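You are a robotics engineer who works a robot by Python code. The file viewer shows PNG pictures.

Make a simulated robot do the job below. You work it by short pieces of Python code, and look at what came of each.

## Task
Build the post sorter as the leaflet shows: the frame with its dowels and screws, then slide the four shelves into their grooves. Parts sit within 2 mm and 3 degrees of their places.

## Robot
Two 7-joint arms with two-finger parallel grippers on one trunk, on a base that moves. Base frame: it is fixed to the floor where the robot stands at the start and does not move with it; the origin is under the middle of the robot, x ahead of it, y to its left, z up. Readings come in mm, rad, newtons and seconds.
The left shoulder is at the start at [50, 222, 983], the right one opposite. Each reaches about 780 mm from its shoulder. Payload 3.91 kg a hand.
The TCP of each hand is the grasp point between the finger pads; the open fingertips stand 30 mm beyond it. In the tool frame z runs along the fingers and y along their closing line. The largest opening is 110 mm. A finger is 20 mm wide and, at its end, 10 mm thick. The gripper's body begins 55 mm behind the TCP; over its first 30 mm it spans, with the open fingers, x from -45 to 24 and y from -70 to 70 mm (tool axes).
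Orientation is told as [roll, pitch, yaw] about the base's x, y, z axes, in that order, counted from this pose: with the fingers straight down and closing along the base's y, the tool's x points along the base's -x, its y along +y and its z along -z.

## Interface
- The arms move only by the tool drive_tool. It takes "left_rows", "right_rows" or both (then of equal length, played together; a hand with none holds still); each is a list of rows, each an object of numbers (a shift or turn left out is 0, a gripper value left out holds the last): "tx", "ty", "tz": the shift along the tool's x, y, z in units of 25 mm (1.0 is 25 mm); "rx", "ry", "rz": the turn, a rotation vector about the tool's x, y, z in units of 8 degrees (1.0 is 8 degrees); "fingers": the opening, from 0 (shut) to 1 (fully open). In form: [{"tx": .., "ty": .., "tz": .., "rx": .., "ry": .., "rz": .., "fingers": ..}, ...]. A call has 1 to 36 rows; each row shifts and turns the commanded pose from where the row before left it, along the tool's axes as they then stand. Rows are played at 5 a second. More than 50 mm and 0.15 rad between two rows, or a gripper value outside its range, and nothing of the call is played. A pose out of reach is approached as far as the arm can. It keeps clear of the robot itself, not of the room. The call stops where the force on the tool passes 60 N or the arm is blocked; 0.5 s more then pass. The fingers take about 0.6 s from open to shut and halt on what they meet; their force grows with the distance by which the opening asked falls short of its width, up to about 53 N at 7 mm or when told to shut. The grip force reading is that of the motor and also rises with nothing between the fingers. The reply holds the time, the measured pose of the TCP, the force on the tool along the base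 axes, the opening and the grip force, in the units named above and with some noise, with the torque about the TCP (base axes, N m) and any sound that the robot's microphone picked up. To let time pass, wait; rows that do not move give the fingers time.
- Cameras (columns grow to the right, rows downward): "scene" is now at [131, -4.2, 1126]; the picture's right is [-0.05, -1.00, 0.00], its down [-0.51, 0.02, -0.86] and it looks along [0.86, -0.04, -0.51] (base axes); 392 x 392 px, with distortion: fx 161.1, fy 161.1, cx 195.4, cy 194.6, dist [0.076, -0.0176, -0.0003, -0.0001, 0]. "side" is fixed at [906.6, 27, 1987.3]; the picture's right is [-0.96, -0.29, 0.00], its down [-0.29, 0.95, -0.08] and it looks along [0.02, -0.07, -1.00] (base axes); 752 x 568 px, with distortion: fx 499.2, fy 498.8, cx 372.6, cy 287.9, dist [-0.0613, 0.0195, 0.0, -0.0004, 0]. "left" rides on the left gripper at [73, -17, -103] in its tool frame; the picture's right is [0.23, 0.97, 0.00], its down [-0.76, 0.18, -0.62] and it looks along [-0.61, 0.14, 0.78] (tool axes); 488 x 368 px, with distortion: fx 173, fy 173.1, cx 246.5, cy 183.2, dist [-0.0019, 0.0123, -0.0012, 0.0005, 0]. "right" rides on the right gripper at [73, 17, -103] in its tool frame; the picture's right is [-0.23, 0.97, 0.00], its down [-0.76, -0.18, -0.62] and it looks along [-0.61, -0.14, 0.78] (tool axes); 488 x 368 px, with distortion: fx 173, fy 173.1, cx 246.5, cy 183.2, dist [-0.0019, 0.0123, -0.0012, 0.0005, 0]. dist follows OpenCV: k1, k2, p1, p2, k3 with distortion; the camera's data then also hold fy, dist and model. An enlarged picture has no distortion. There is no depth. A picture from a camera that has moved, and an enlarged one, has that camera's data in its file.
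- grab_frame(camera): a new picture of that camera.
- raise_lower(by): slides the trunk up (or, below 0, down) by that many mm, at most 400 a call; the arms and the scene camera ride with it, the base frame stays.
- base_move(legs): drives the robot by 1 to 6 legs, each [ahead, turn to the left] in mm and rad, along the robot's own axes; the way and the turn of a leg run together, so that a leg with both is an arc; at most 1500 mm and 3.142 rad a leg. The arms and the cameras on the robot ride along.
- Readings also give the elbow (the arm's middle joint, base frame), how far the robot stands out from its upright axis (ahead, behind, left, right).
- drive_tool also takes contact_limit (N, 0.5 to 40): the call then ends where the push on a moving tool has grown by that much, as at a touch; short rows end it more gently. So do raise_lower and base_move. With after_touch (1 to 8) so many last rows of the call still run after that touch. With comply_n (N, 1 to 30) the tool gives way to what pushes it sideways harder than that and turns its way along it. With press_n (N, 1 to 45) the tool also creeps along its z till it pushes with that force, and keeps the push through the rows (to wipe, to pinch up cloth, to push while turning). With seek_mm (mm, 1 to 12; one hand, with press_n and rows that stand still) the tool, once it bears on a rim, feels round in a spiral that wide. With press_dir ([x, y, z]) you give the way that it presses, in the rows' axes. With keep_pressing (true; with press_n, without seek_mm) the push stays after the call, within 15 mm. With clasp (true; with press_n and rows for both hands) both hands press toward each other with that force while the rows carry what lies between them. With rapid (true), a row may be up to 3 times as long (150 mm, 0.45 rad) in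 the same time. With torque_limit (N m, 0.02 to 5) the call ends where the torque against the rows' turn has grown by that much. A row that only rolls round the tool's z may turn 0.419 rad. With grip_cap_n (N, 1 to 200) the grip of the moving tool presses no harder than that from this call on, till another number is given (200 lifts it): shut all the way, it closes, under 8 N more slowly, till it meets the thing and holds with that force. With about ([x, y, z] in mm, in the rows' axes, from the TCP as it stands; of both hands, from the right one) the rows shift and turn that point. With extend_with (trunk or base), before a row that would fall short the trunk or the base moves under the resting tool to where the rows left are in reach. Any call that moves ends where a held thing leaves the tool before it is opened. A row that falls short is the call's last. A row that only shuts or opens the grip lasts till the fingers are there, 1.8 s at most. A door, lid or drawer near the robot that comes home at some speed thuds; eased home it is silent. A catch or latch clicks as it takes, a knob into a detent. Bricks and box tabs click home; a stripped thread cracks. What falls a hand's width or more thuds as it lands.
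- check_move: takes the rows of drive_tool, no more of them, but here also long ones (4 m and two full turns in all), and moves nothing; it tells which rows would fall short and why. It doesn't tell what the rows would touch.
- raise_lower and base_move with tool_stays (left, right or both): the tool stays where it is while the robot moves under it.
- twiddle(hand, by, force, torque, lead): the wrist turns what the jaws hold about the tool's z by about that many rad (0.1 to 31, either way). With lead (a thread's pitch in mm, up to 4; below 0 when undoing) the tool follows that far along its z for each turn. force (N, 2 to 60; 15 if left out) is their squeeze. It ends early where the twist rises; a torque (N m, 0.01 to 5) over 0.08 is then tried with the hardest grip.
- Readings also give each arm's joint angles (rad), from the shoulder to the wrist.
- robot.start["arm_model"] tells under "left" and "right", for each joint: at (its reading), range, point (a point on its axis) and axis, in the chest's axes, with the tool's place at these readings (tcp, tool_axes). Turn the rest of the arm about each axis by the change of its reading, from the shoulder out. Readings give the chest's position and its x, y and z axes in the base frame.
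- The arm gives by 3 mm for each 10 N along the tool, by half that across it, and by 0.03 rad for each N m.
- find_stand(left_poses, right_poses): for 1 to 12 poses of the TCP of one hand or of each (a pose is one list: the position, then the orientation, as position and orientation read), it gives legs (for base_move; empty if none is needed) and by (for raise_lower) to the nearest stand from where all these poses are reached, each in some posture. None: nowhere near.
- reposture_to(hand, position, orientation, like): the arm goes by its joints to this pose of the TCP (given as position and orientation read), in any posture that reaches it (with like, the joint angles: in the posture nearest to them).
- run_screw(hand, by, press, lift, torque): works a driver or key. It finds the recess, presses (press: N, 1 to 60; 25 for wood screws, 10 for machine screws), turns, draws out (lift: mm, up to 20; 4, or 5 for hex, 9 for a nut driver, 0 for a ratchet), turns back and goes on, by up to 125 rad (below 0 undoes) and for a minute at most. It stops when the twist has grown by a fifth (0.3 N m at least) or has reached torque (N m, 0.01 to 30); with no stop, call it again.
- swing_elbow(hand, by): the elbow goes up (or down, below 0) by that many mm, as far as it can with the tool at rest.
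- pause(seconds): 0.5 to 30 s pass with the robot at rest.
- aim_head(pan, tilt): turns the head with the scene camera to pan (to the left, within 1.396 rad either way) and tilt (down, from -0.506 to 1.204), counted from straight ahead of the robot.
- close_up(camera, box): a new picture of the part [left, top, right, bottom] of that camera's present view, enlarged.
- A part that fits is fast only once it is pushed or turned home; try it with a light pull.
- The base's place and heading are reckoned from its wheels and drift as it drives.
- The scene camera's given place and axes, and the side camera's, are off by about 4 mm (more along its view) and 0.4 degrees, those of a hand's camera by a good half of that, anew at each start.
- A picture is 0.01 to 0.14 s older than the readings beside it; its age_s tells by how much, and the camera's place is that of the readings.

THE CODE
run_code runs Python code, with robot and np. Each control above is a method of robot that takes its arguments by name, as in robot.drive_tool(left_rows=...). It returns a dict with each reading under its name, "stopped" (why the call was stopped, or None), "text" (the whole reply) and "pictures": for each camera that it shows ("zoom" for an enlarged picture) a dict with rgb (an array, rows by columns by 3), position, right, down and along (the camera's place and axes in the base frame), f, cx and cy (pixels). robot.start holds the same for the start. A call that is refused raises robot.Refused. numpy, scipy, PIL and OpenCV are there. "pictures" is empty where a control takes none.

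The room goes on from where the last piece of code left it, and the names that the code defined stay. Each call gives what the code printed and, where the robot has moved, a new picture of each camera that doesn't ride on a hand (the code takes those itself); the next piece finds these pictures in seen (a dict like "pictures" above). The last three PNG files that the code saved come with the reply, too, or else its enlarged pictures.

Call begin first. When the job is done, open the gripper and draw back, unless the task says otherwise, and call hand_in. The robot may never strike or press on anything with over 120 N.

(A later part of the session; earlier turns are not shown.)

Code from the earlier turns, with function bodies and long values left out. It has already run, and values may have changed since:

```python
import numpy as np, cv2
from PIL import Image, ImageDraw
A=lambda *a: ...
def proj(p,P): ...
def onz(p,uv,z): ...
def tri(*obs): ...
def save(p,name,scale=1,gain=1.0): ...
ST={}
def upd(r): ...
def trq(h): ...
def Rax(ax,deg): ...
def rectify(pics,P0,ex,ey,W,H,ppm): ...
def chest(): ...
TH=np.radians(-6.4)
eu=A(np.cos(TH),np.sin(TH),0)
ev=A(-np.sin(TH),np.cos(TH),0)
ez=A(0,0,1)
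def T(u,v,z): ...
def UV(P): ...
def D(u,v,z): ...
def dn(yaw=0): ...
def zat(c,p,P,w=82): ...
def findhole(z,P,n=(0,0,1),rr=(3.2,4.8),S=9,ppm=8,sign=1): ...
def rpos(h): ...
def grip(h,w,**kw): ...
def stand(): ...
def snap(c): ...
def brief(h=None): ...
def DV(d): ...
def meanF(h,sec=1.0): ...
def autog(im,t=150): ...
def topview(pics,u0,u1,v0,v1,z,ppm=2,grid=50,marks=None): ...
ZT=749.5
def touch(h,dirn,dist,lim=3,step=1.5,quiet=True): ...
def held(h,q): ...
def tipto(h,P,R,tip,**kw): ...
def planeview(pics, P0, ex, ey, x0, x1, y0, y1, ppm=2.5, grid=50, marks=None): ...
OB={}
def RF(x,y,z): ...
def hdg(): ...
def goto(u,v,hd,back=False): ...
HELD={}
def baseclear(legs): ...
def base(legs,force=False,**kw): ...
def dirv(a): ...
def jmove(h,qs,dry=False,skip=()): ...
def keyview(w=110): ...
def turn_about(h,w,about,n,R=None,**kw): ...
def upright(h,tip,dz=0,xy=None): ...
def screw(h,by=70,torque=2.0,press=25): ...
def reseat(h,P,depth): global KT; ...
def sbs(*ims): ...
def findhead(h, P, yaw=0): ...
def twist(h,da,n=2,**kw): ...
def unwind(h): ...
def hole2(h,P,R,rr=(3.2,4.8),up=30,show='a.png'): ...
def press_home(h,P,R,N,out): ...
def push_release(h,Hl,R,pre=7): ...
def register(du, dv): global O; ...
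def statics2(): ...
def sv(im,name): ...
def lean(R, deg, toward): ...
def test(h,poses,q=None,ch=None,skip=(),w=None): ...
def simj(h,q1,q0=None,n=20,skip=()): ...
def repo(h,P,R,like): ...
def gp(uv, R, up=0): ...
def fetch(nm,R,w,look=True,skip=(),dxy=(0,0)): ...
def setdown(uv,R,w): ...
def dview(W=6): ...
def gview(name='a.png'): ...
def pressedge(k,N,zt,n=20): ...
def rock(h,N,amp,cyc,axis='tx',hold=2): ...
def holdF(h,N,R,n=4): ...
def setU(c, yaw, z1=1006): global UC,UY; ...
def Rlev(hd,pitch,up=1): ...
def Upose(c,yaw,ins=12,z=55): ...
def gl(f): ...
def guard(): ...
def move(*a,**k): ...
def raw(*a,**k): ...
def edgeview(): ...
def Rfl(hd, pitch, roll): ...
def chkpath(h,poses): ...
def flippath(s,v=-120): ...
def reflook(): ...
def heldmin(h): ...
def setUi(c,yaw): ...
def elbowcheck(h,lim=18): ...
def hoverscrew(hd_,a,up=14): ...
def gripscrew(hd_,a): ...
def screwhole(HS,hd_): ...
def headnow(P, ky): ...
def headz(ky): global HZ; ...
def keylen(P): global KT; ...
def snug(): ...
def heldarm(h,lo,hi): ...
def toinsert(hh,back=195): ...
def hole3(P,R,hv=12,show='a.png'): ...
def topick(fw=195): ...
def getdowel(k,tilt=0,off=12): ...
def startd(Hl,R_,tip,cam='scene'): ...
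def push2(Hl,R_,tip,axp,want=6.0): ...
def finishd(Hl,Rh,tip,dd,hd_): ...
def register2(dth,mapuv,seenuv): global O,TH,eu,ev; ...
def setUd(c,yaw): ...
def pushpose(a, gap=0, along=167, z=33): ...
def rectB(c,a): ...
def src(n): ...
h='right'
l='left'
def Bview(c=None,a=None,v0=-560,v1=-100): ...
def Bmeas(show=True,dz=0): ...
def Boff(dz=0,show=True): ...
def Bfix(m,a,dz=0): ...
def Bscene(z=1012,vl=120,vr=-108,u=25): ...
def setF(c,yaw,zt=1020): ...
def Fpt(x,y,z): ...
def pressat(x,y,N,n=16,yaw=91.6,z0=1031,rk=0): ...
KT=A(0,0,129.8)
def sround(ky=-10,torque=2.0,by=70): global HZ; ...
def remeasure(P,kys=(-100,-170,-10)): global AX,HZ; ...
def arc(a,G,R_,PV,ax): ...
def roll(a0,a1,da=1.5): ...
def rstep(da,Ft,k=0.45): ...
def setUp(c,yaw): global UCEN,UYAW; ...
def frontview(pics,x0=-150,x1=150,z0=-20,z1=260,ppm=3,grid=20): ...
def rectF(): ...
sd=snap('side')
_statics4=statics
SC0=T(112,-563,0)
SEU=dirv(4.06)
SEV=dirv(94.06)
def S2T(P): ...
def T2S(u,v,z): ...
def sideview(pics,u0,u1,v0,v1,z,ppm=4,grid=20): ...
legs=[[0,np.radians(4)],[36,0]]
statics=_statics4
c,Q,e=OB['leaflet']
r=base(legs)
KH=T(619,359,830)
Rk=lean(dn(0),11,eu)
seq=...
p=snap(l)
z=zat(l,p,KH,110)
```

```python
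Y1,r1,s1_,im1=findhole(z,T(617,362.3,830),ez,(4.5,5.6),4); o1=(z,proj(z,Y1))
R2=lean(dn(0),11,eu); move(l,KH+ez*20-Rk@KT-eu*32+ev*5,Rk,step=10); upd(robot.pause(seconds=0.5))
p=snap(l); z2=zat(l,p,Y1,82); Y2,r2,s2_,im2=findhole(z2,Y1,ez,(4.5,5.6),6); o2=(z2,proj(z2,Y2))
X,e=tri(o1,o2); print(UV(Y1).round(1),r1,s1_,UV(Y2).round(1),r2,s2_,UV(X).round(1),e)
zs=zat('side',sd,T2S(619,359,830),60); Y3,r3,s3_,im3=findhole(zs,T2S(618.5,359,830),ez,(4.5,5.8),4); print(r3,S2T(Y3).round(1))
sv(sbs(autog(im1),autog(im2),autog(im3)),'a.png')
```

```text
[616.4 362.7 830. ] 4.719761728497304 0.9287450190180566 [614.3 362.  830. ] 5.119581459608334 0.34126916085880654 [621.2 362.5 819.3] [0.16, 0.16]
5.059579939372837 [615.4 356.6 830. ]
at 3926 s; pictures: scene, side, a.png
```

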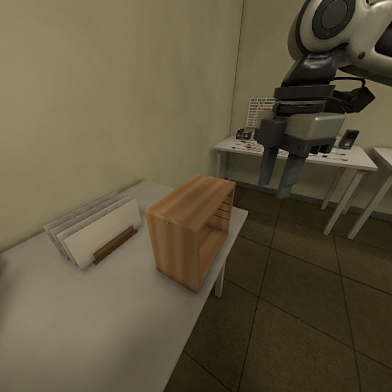

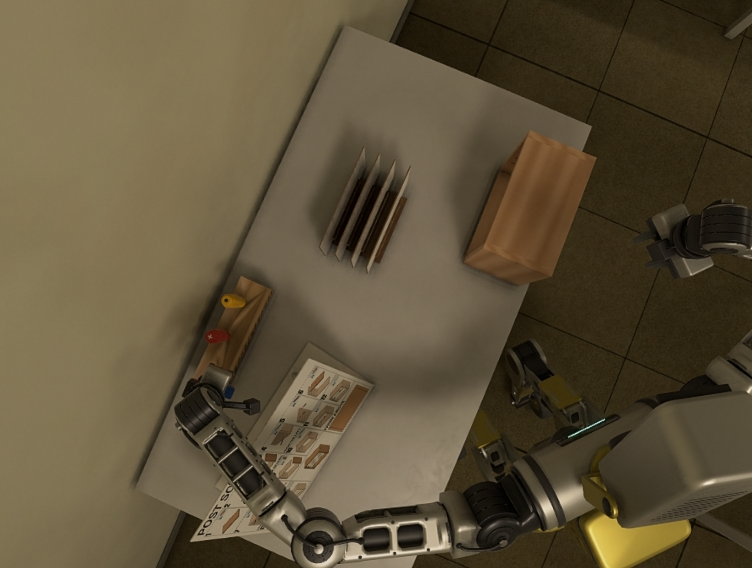

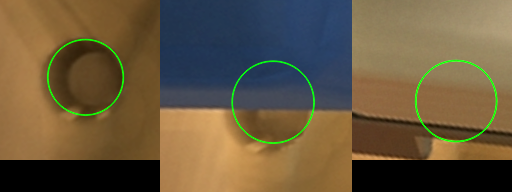

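```python
tipto(l,T(612,380,842),Rk,KT,skip=('block',),step=8)
ok=touch(l,-ez,32,lim=2.5); zb=held(l,KT)[2]; print(ok,UV(held(l,KT)).round(1)); raw(l,ez*10,2)
KH=onz(o1[0],o1[1],zb); print(UV(KH).round(1)); elbowcheck(l)
```

```text
True [612.8 378.8 821.2]
[620.4 362.4 821.2]
  elbow [ 276.  458. 1147.] clear 72 [ 1.94  1.15 -2.13  0.8   1.77 -1.34  0.35]
at 3932 s; pictures: scene, side
```

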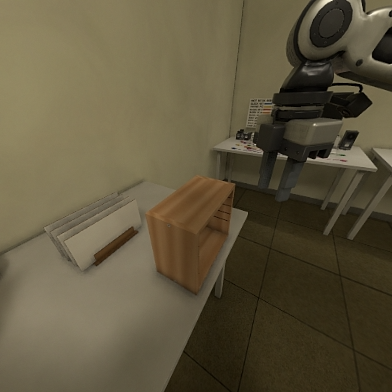

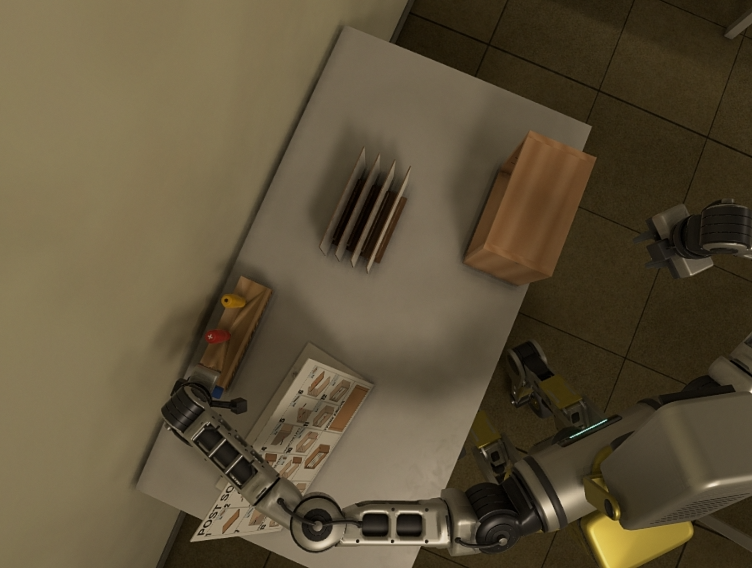

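```python
sb=('block',)
zk=Rk[:,2]
tipto(l,KH-zk*8-eu*0.8,Rk,KT,skip=sb,step=6); upd(robot.pause(seconds=0.5)); print(UV(held(l,KT)).round(1))
ok=touch(l,zk,21,lim=2.5,step=1.2); print(ok,UV(held(l,KT)).round(1),meanF(l,0.5).round(1))
sd=snap('side'); save(zat('side',sd,T2S(619,359,860),110),'a.png',1.5); save(snap(l),'b.png',2)
```

```text
[617.7 362.4 829.1]
True [620.7 362.3 814.5] [ 0.7 -0.5  0.1]
at 3938 s; pictures: scene, side, a.png, b.png
```

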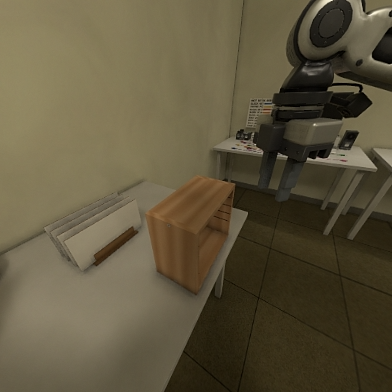

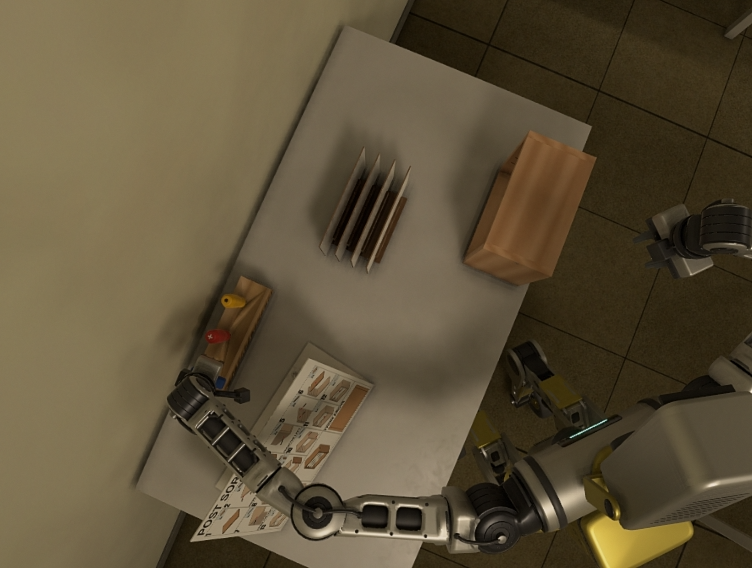

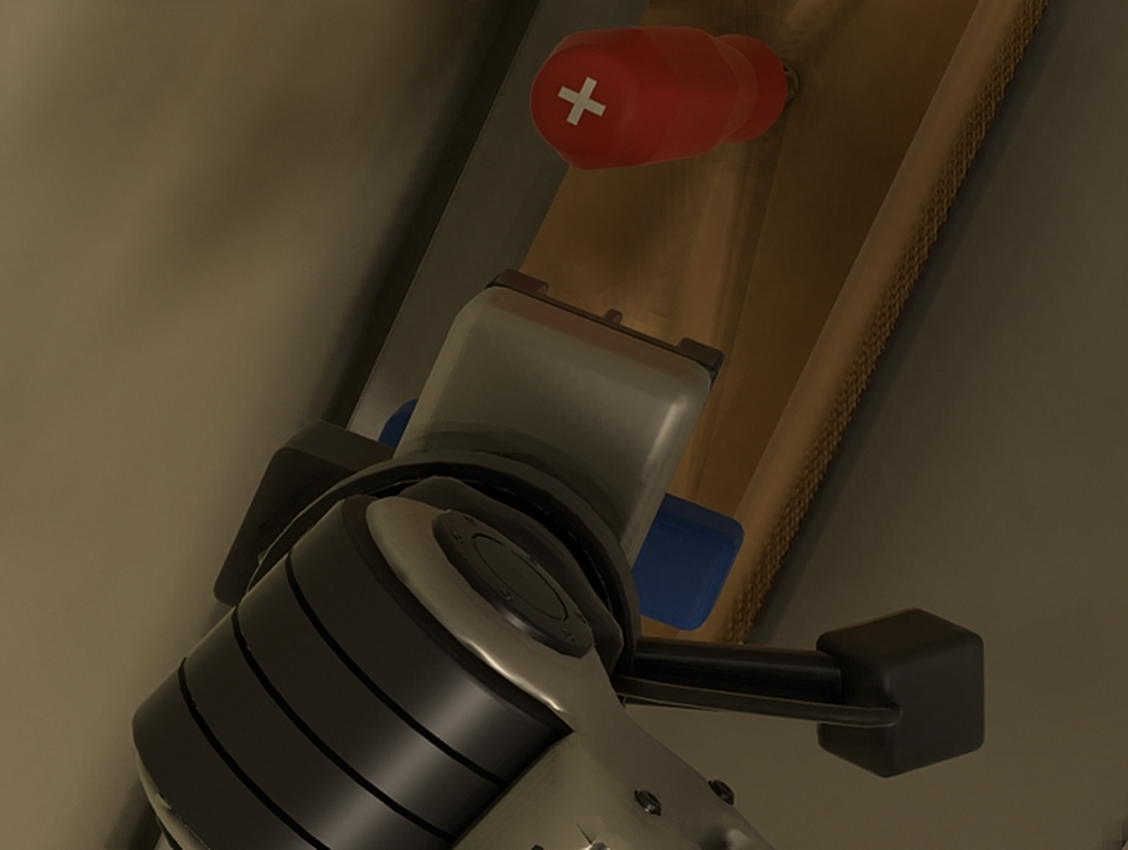

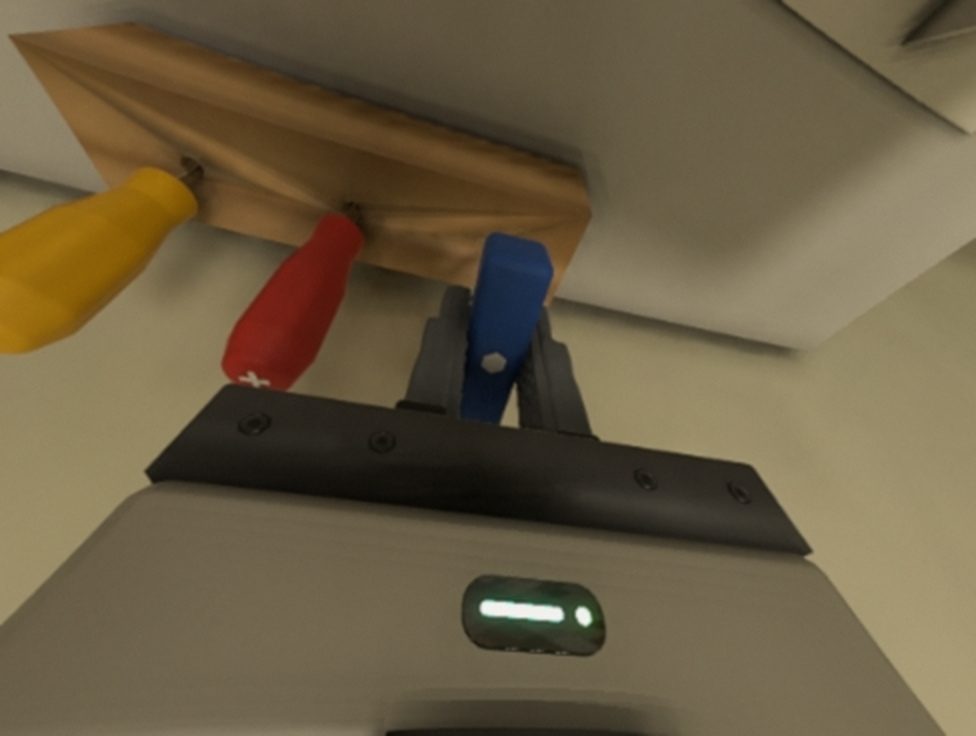

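```python
for i in range(4):
    F=meanF(l,0.5); raw(l,D(*np.clip(F[:2]*0.6,-1,1),0),1)
    ok=touch(l,zk,7,lim=3,step=1.0); d=821.2-held(l,KT)[2]; print(ok,round(d,1),UV(held(l,KT)).round(1),meanF(l,0.5).round(1),DV(trq(l)).round(2))
    if d>13: break
```

```text
True 6.0 [620.7 363.1 815.2] [ 0.2  0.  -0.2] [ 0.   -0.01  0.02]
False 13.7 [622.6 362.6 807.5] [-0.1  0.2 -0.8] [-0.02 -0.02  0.02]
at 3944 s; pictures: scene, side
```

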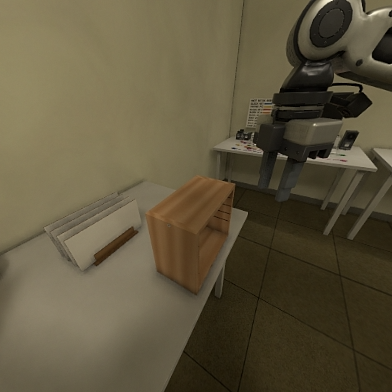

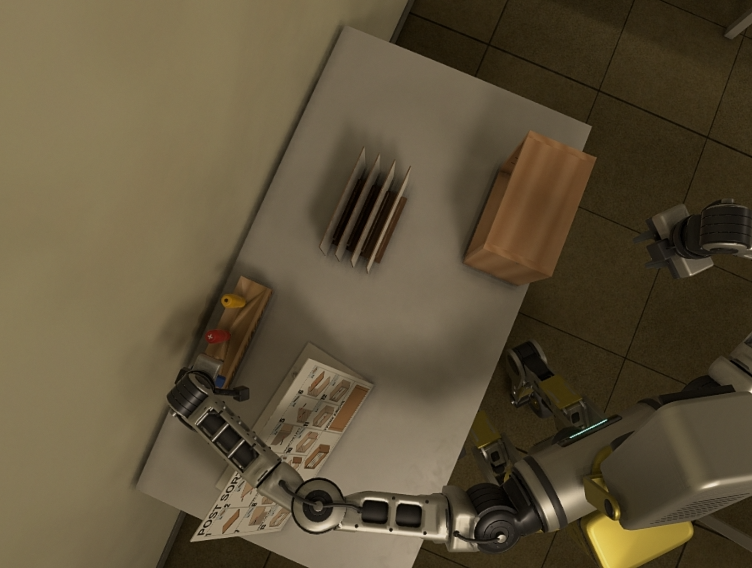

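```python
grip(l,0,grip_cap_n=5); upd(robot.pause(seconds=0.8)); brief(l)
seq=[(T(607,362.7,924),Rk),(T(614,362.7,919),Rk),(T(617,362.7,908),Rk)]
test(l,seq,skip=sb); chkpath(l,seq)
for P,R in seq:
    r=move(l,P,R,skip=sb,step=1.5,contact_limit=4); print(UV(rpos(l)).round(1),meanF(l,0.5).round(1),DV(trq(l)).round(2),ST[l+'_grip_width']); elbowcheck(l,10)
    if r['stopped']: break
save(snap(l),'b.png',2)
```

```text
left uvz [599.6 361.9 925.6] z-> [0.193, -0.001, -0.981] F [-0.  -0.8 -1.3] T [-0.03  0.    0.01] w 21.7 g 8.9 q [ 1.82  1.08 -2.09  0.72  1.81 -1.28  0.34]
[607. 363. 924.] q [ 1.53  1.06 -1.46  0.62  1.44 -1.42  0.29] err 0.0 marg 0.58 sw 570 elb [ 289.  426. 1103.] {('body', 'red'): 19}
[614. 363. 919.] q [ 1.48  1.   -1.32  0.5   1.35 -1.43  0.23] err 0.0 marg 0.47 sw 577 elb [ 293.  409. 1097.] {('body', 'red'): 13}
[617. 363. 908.] q [ 1.45  0.97 -1.25  0.44  1.31 -1.41  0.2 ] err 0.0 marg 0.40 sw 580 elb [ 294.  400. 1091.] {('fore', 'leaflet'): 23, ('body', 'red'): 3}
3 every row is in reach
[606.5 362.2 924.3] [-1.2 -0.  -0.4] [ 0.01  0.12 -0.01] 21.8
  elbow [ 289.  422. 1132.] clear 49 [ 1.77  1.03 -2.07  0.61  1.84 -1.29  0.28]
[613.9 362.7 919. ] [-1.1 -0.1 -0.6] [-0.06  0.15  0.  ] 21.8
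  elbow [ 293.  405. 1124.] clear 44 [ 1.71  0.98 -2.04  0.48  1.89 -1.29  0.21]
[617.8 362.5 908.6] [-0.6 -0.3 -0.8] [-0.01  0.07  0.  ] 21.8
  elbow [ 296.  395. 1115.] clear 34 [ 1.66  0.95 -2.02  0.41  1.91 -1.28  0.18]
at 3952 s; pictures: scene, side, b.png
```

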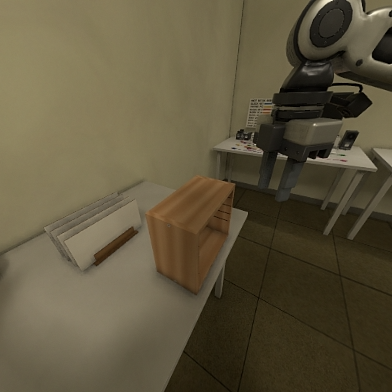

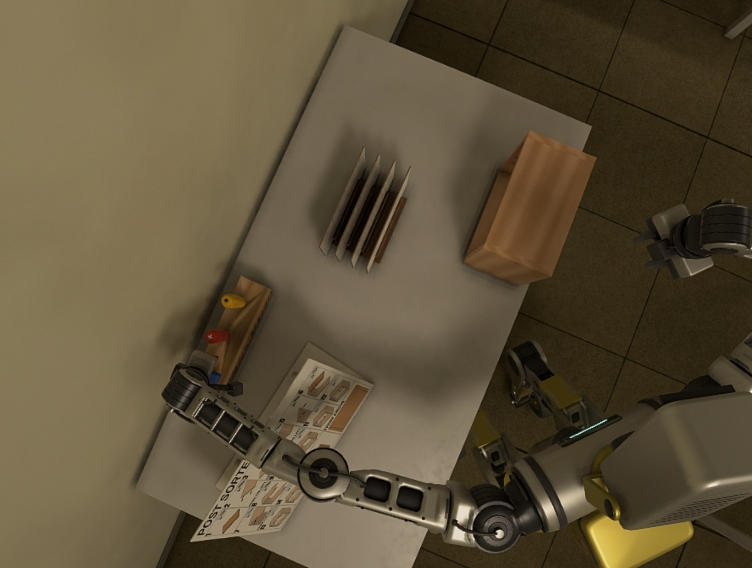

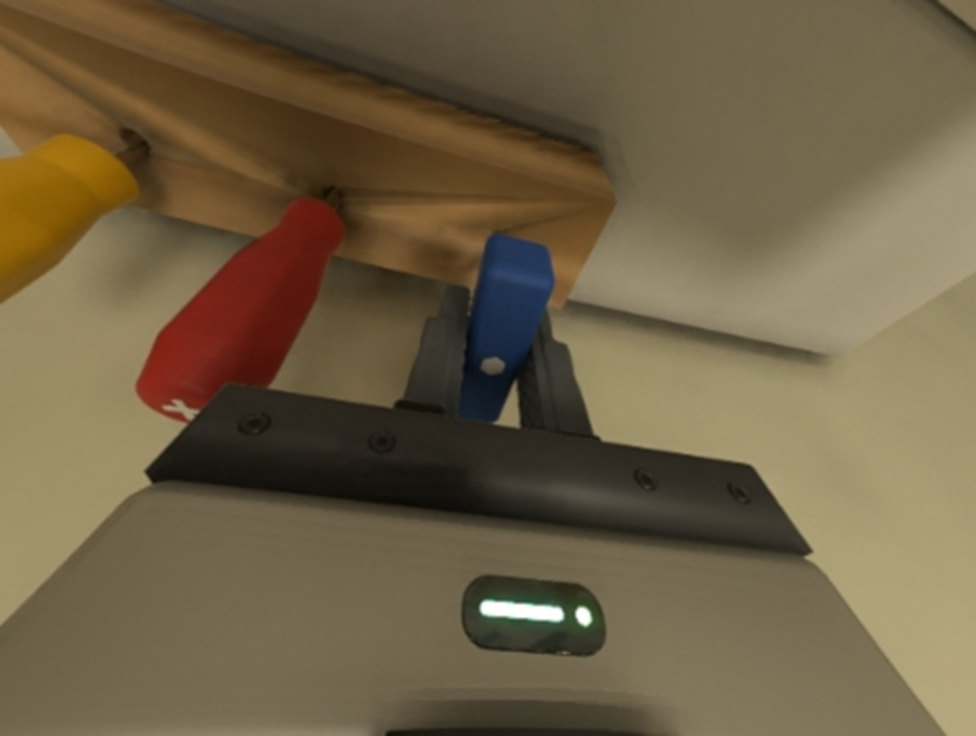

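```python
grip(l,25); upd(robot.pause(seconds=0.7)); grip(l,40,grip_cap_n=200); HELD[l]=[]
r=move(l,T(600,366,975),Rk,skip=sb,step=5,contact_limit=4); brief(l)
OB['key']=(T(620,362,860),Rax(ez,np.degrees(TH)),A(42,11,32))
move(l,T(575,350,1070),Rk,step=15); elbowcheck(l)
p=snap(l); save(p,'b.png',2)
for P,R in [(T(470,200,1130),lean(dn(0),8,eu)),(T(330,170,1160),dn(-20))]: move(l,P,R,step=25)
sd=snap('side'); z=zat('side',sd,T2S(619,320,860),125); save(z,'a.png',1.3)
s0=robot.start['pictures']['side']['rgb']; sv(Image.fromarray(sbs(s0[260:410,160:290],sd['rgb'][260:410,160:290])).resize((1040,600),Image.LANCZOS),'c.png')
```

```text
left uvz [600.1 364.3 974.6] z-> [0.188, 0.001, -0.982] F [ 1.  -0.1 -0.4] T [-0.   -0.04  0.02] w 39.9 g 0.0 q [ 1.9   1.07 -2.04  0.67  1.75 -1.41  0.31]
  elbow [ 271.  443. 1191.] clear 115 [ 2.17  1.06 -2.08  0.78  1.68 -1.6   0.4 ]
at 3963 s; pictures: scene, side, b.png, a.png, c.png
```

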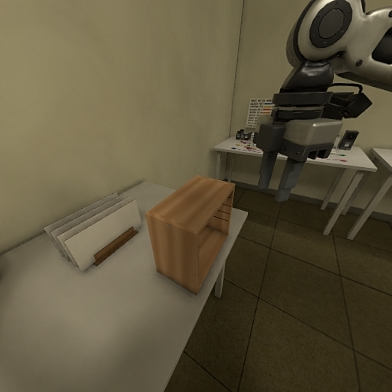

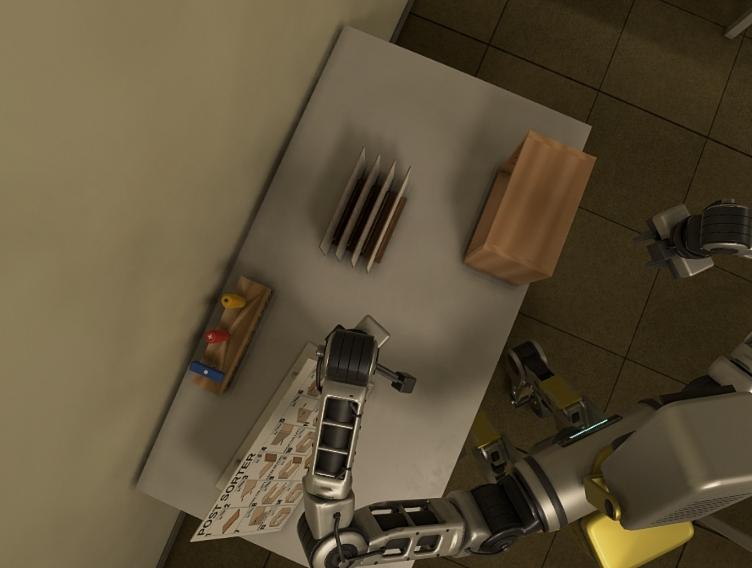

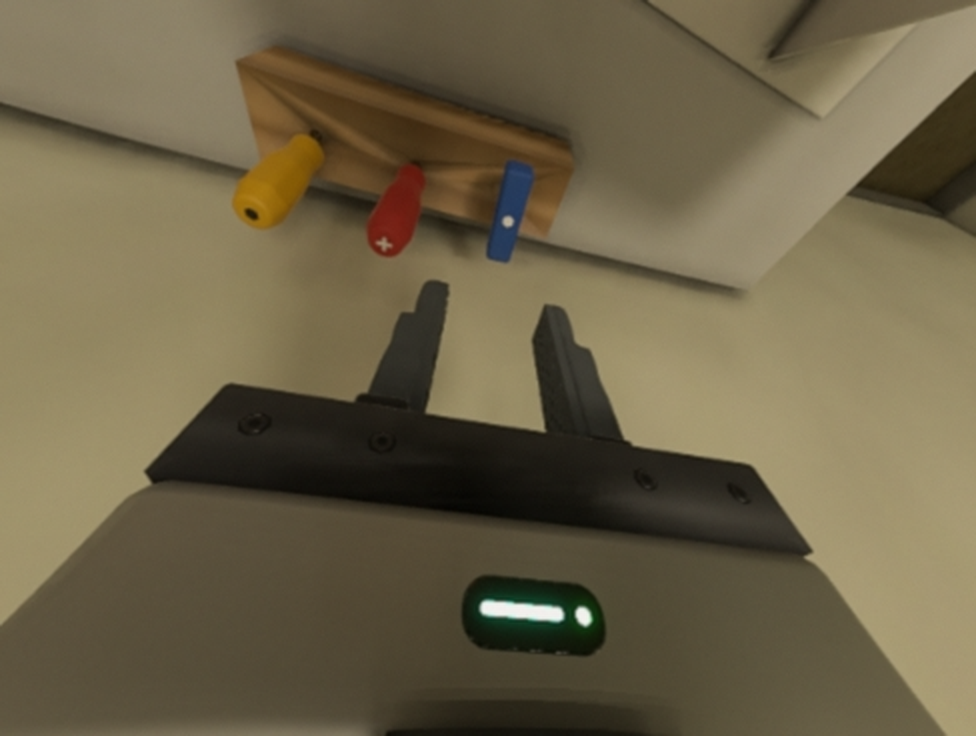

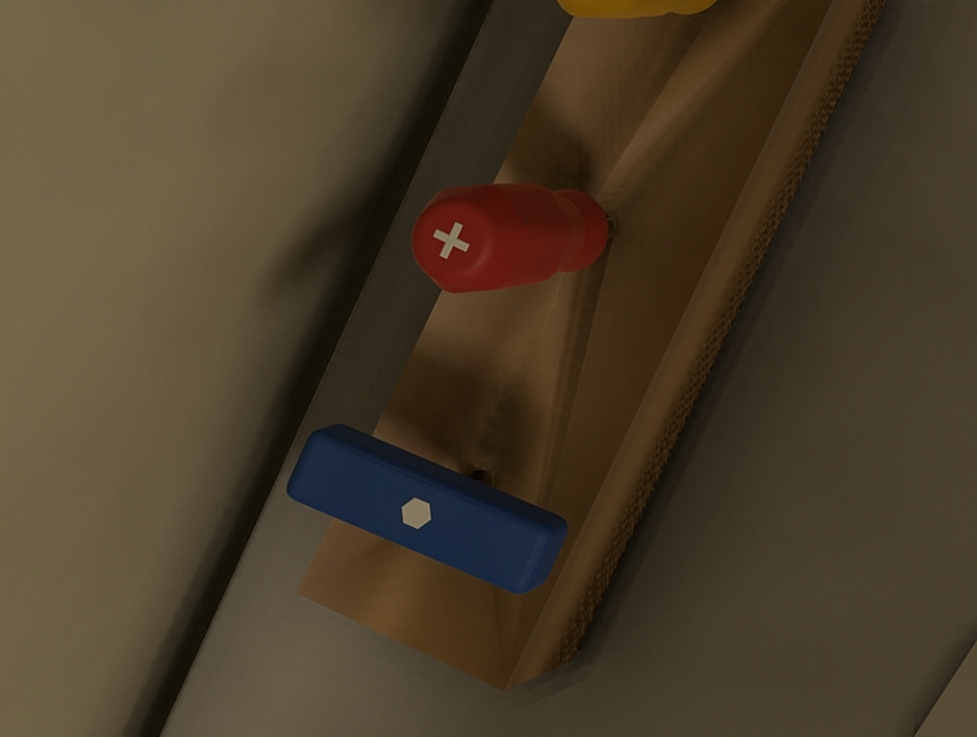

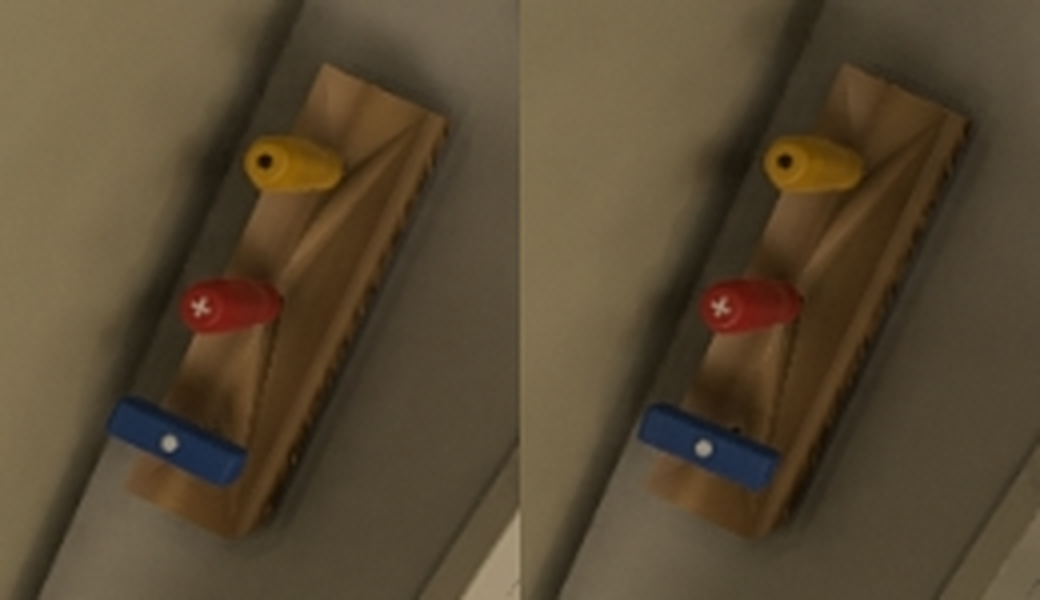

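```python
move(l,RF(340,250,1130),dn(hdg()+10),step=25)
base([[-330,0]]); stand()
goto(-460,-140,39)
c=UV(chest()[0]); d=(-225-c[0])/np.cos(np.radians(hdg())); print(d,baseclear([[d,0]]))
r=base([[d,0]]); stand(); brief()
p=snap(h); sc=snap('scene')
a=topview([sc],-60,560,-420,300,ZT,1.3,100,marks=[[(0,300),(0,-575)],rectF()])
b=topview([p],-60,560,-420,300,ZT,1.3,100,marks=[[(0,300),(0,-575)],rectF()])
sv(sbs(a,b),'a.png')
```

```text
stand uv [-426.  436. 1109.] heading -41.9
stand uv [-459. -137. 1108.] heading 39.5
303.1810471597964 {}
stand uv [-227.   56. 1109.] heading 39.9
left uvz [-126.2  466.1 1130.2] z-> [0.001, -0.003, -1.0] F [-0.   0.6 -0.2] T [ 0.   -0.02  0.02] w 39.9 g 0.0 q [ 2.45  1.02 -1.87  1.96  2.16 -1.82  1.13]
right uvz [ 200.5   90.9 1110.8] z-> [-0.002, 0.004, -1.0] F [-0.4  0.2  0.3] T [-0.02 -0.01  0.04] w 39.9 g 0.1 q [ 2.22  1.03 -1.67  1.97  2.07 -1.86 -0.57]
at 3982 s; pictures: scene, side, a.png
```

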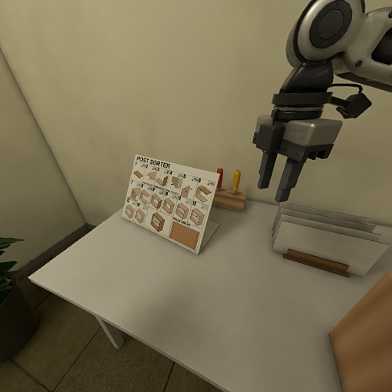

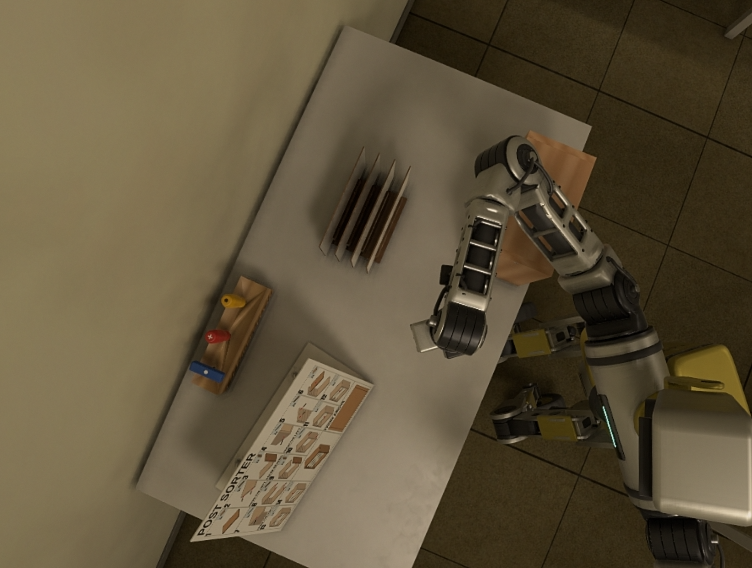

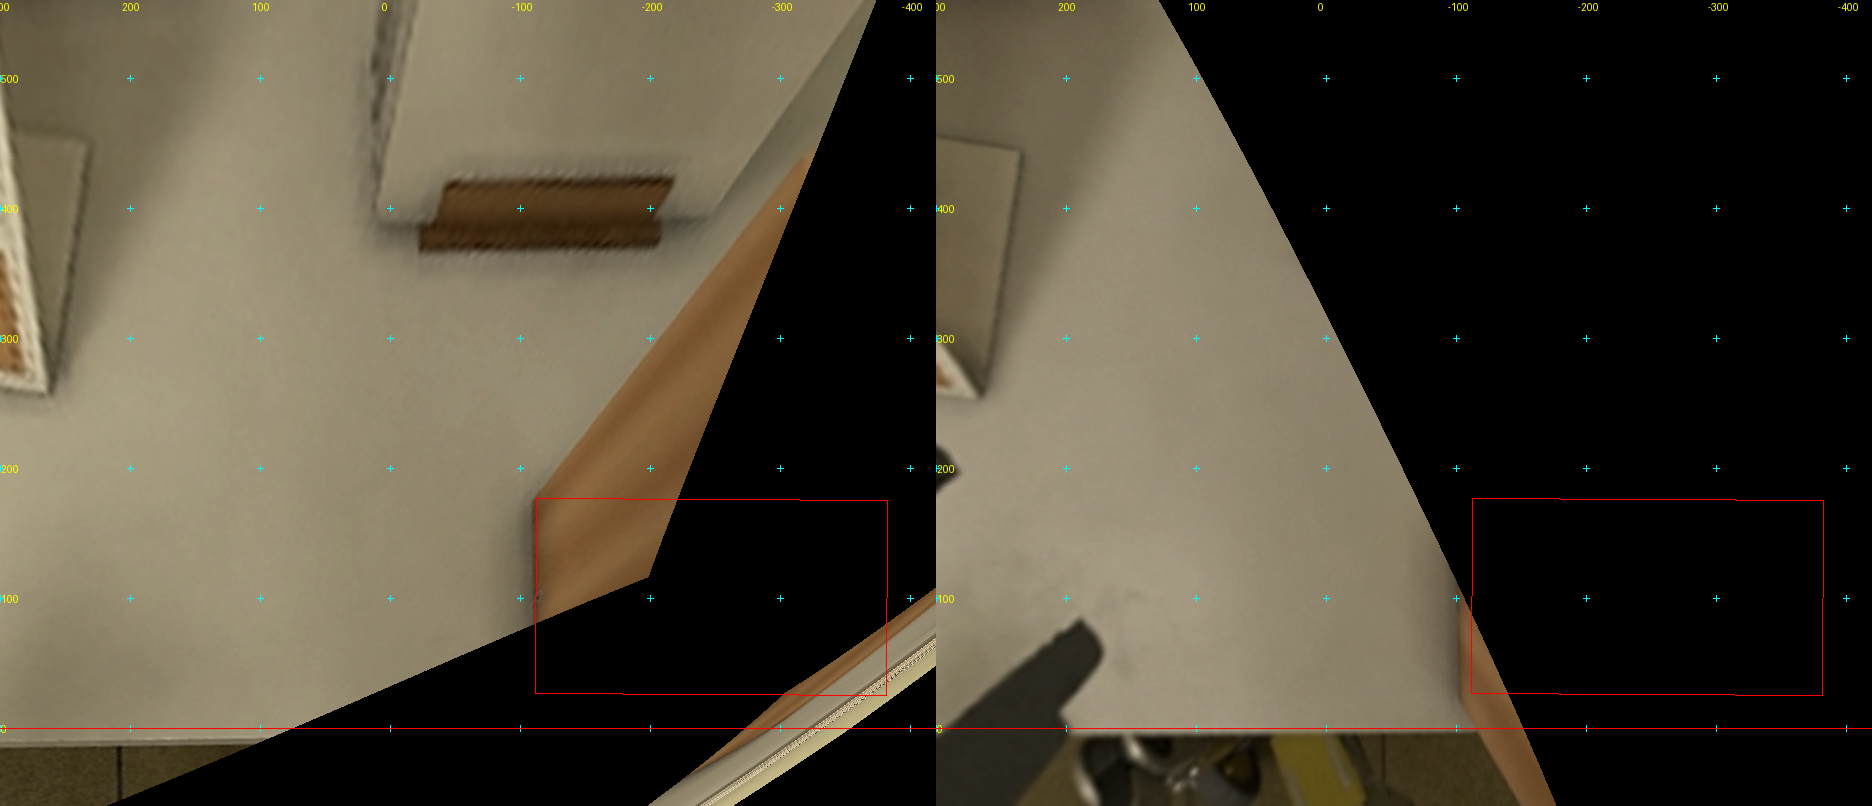

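```python
register(-3,7); setUp((101,-247.5),-0.3)
SU=[382.5,420.5,458.3,496.2]; SVc=-114.2; SZT=897.0
seq=[(T(330,-20,1020),dn(100)),(T(382,-60,975),dn(90))]
test(h,seq+[(T(382,-114,897),dn(90)),(T(496,-114,897),dn(90)),(T(496,-114,960),dn(90))],skip=('rack',))
grip(h,22)
for P,R in seq: move(h,P,R,step=25)
upd(robot.pause(seconds=0.5)); elbowcheck(h)
pa=snap(h)
move(h,T(382,-160,975),dn(90),step=25); upd(robot.pause(seconds=0.5)); pb=snap(h)
sv(np.vstack([np.array(topview([p_],350,520,-270,40,SZT,3.5,20)) for p_ in(pa,pb)]),'a.png'); save(pa,'b.png',2)
```

```text
[ 330.  -20. 1020.] q [ 1.93  1.38 -1.64  1.81  1.71 -1.83 -0.6 ] err 0.0 marg 0.15 sw 393 elb [ 197. -265. 1134.] {}
[382. -60. 975.] q [ 1.71  1.42 -1.55  1.63  1.6  -1.73 -0.66] err 0.0 marg 0.28 sw 430 elb [ 192. -272. 1118.] {}
[ 382. -114.  897.] q [ 1.19  1.56 -1.25  1.65  1.56 -1.51 -0.78] err 0.0 marg 0.50 sw 427 elb [ 165. -303. 1106.] {}
[ 496. -114.  897.] q [ 1.44  1.2  -1.44  0.94  1.53 -1.55 -1.14] err 0.0 marg 0.46 sw 540 elb [ 226. -217. 1094.] {}
[ 496. -114.  960.] q [ 1.68  1.19 -1.58  0.93  1.55 -1.67 -1.14] err 0.0 marg 0.34 sw 542 elb [ 227. -215. 1122.] {}
  elbow [ 190. -275. 1127.] clear 69 [ 1.93  1.42 -1.79  1.64  1.63 -1.7  -0.66]
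at 3988 s; pictures: scene, side, a.png, b.png
```

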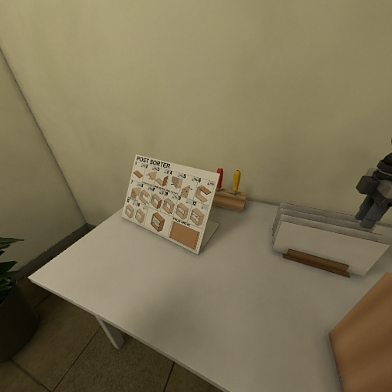

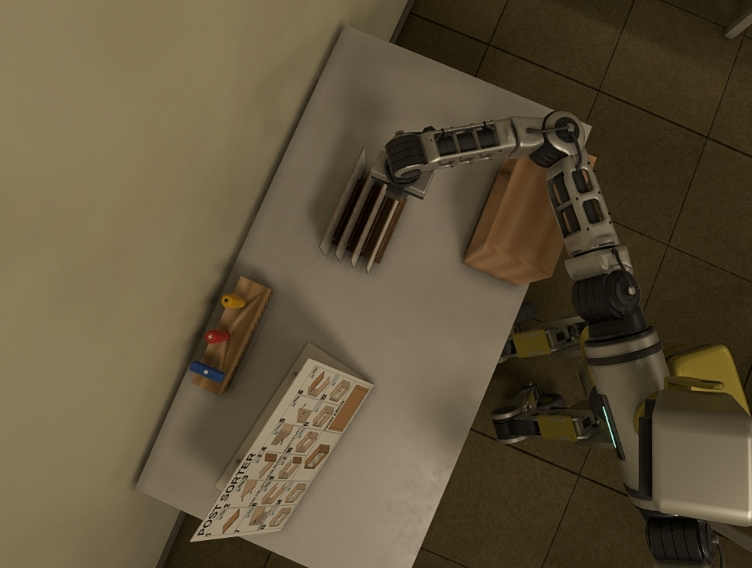

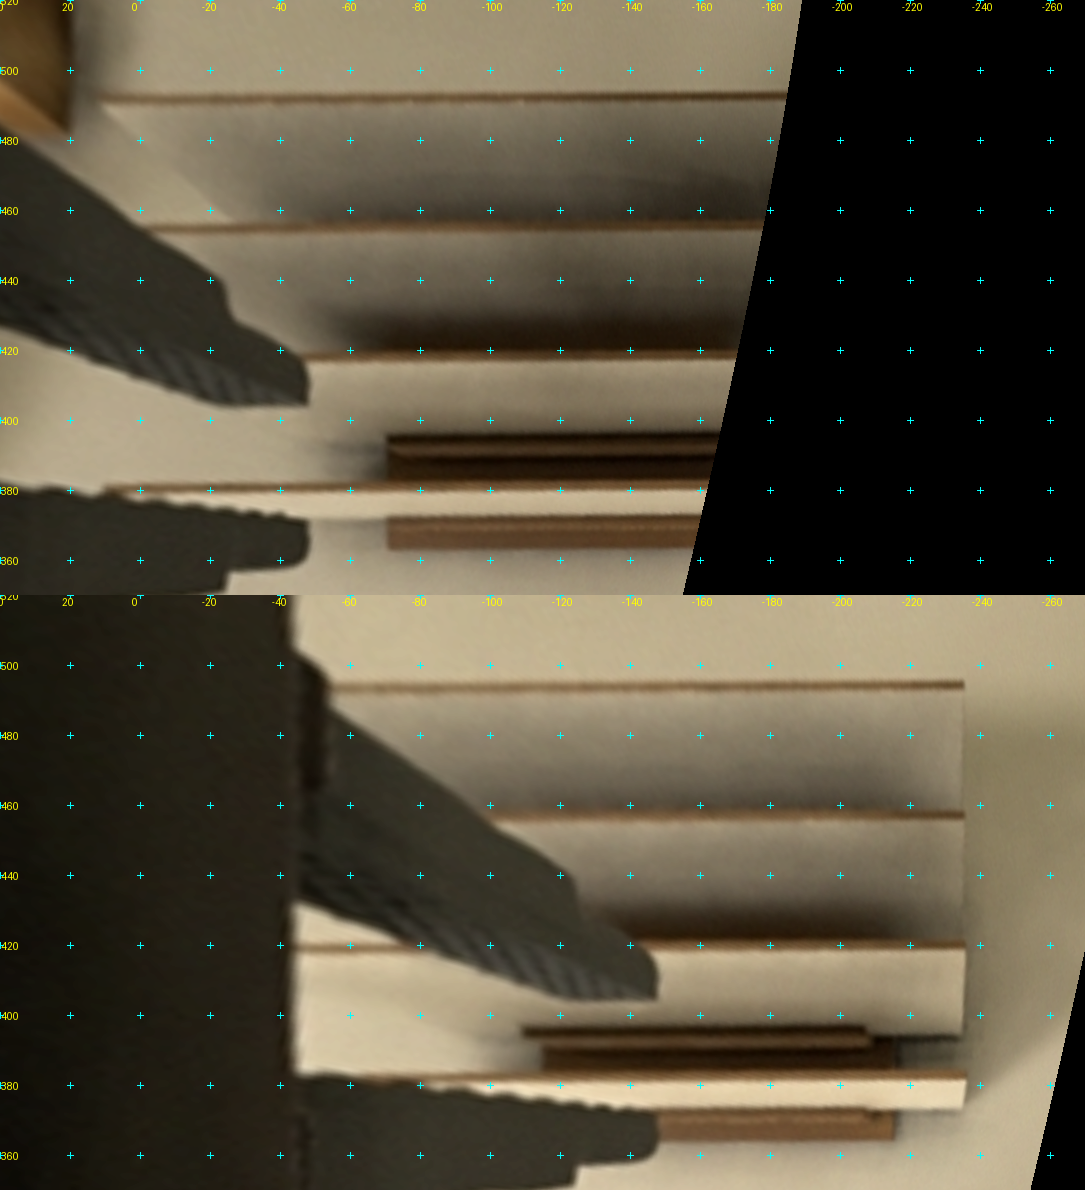

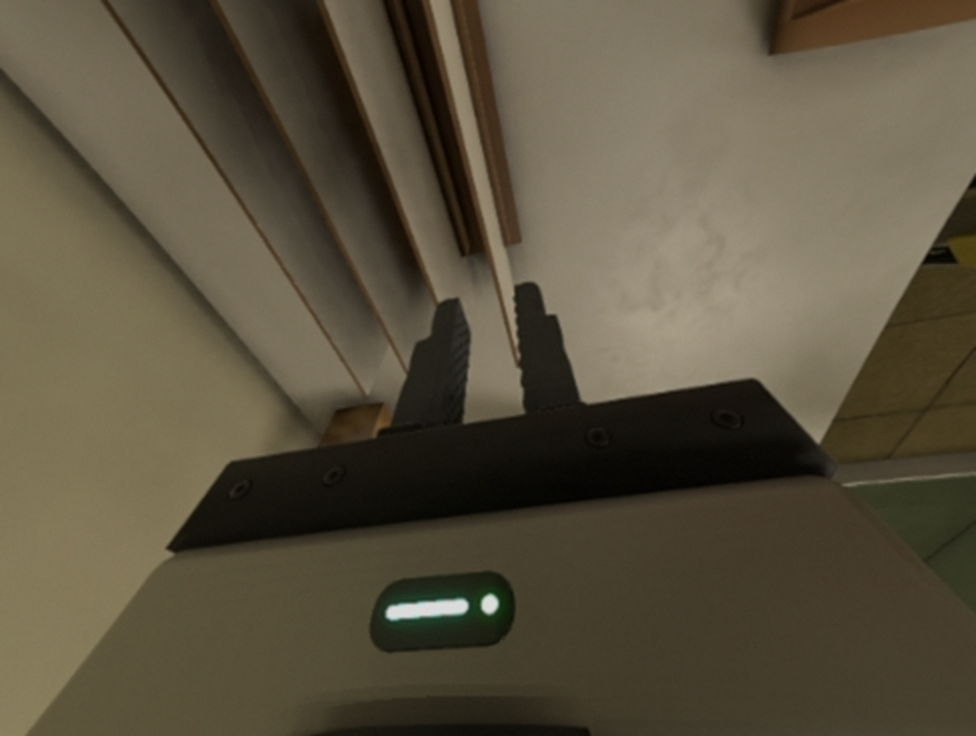

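```python
SZT=892.7; sr=('rack',)
def overshelf(u,v,yaw):
    R_=dn(yaw); grip(h,20); move(h,T(u,v,SZT+60),R_,skip=sr,step=20); move(h,T(u,v,SZT+36),R_,skip=sr,step=8); upd(robot.pause(seconds=0.5)); brief(h)
    p=snap(h); c=T(u,v-30,SZT); z=zat(h,p,c,150)
    sv(planeview([p,z],T(u,v,SZT),-dirv(yaw),dirv(yaw-90),-60,110,-20,45,7,10),'a.png')
overshelf(382.4,-110.5,90.4)
```

```text
right uvz [ 382.3 -111.2  928.8] z-> [-0.0, 0.002, -1.0] F [0.2 0.7 0.5] T [0.02 0.01 0.02] w 19.6 g 0.0 q [ 1.82  1.55 -1.79  1.65  1.58 -1.6  -0.79]
at 3992 s; pictures: scene, side, a.png
```

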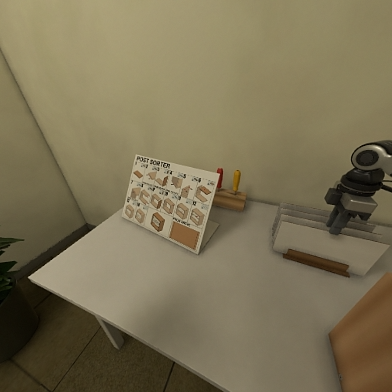

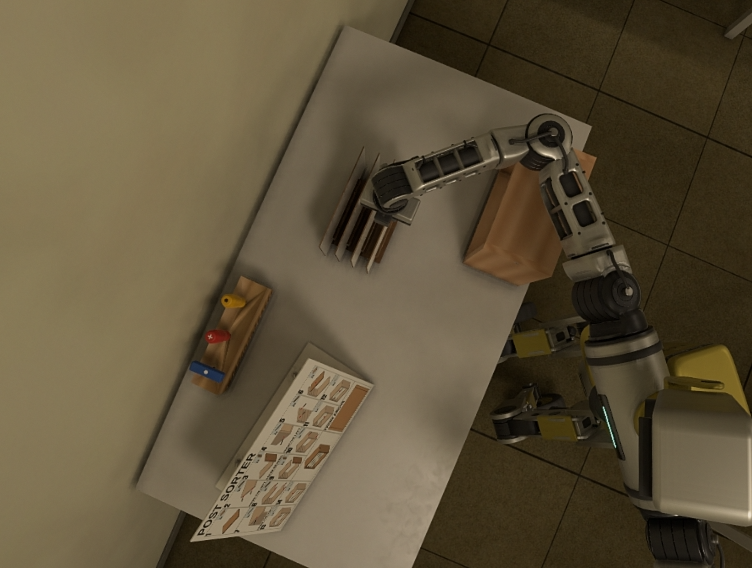

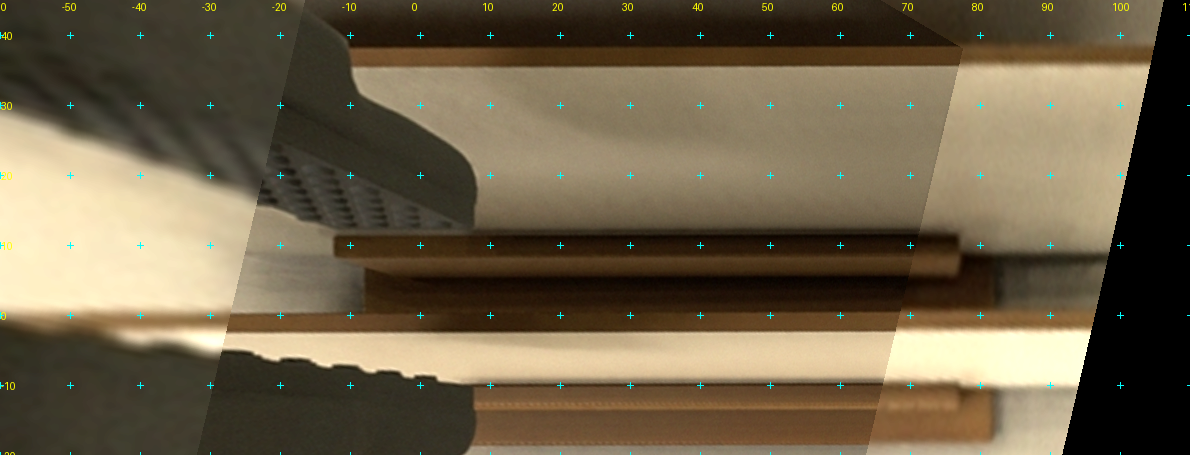

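```python
def takeshelf(u,v,yaw):
    R_=dn(yaw); r=move(h,T(u,v,SZT-2),R_,skip=sr,step=4,contact_limit=4); assert not r['stopped']
    print(UV(rpos(h)).round(1)); grip(h,8); grip(h,0,grip_cap_n=200); print(meanF(h,0.5).round(1)); brief(h)
    r=move(h,rpos(h)+ez*55,R_,skip=sr,step=4,contact_limit=8); print(meanF(h,0.8).round(1)); brief(h)
    HELD[h]=[A(x,0,z) for x in(-125,0,125) for z in(-2,138)]
    sc=snap('scene'); save(zat('scene',sc,T(u,v,860),150),'a.png',2)
takeshelf(381.4,-110.5,90.4)
```

```text
[ 381.6 -112.   891.1]
[ 0.  -0.2  0.1]
right uvz [ 381.6 -111.9  891. ] z-> [-0.0, 0.001, -1.0] F [ 0.4 -0.2  0.5] T [-0.03 -0.08  0.01] w 2.3 g 53.1 q [ 1.74  1.56 -1.83  1.65  1.57 -1.48 -0.79]
[-0.3 -0.1 -0.8]
right uvz [ 381.7 -111.1  944.6] z-> [-0.001, 0.001, -1.0] F [ 0.8  0.2 -1. ] T [0.01 0.   0.02] w 2.3 g 52.9 q [ 1.81  1.55 -1.73  1.65  1.58 -1.65 -0.79]
at 4000 s; pictures: scene, side, a.png
```

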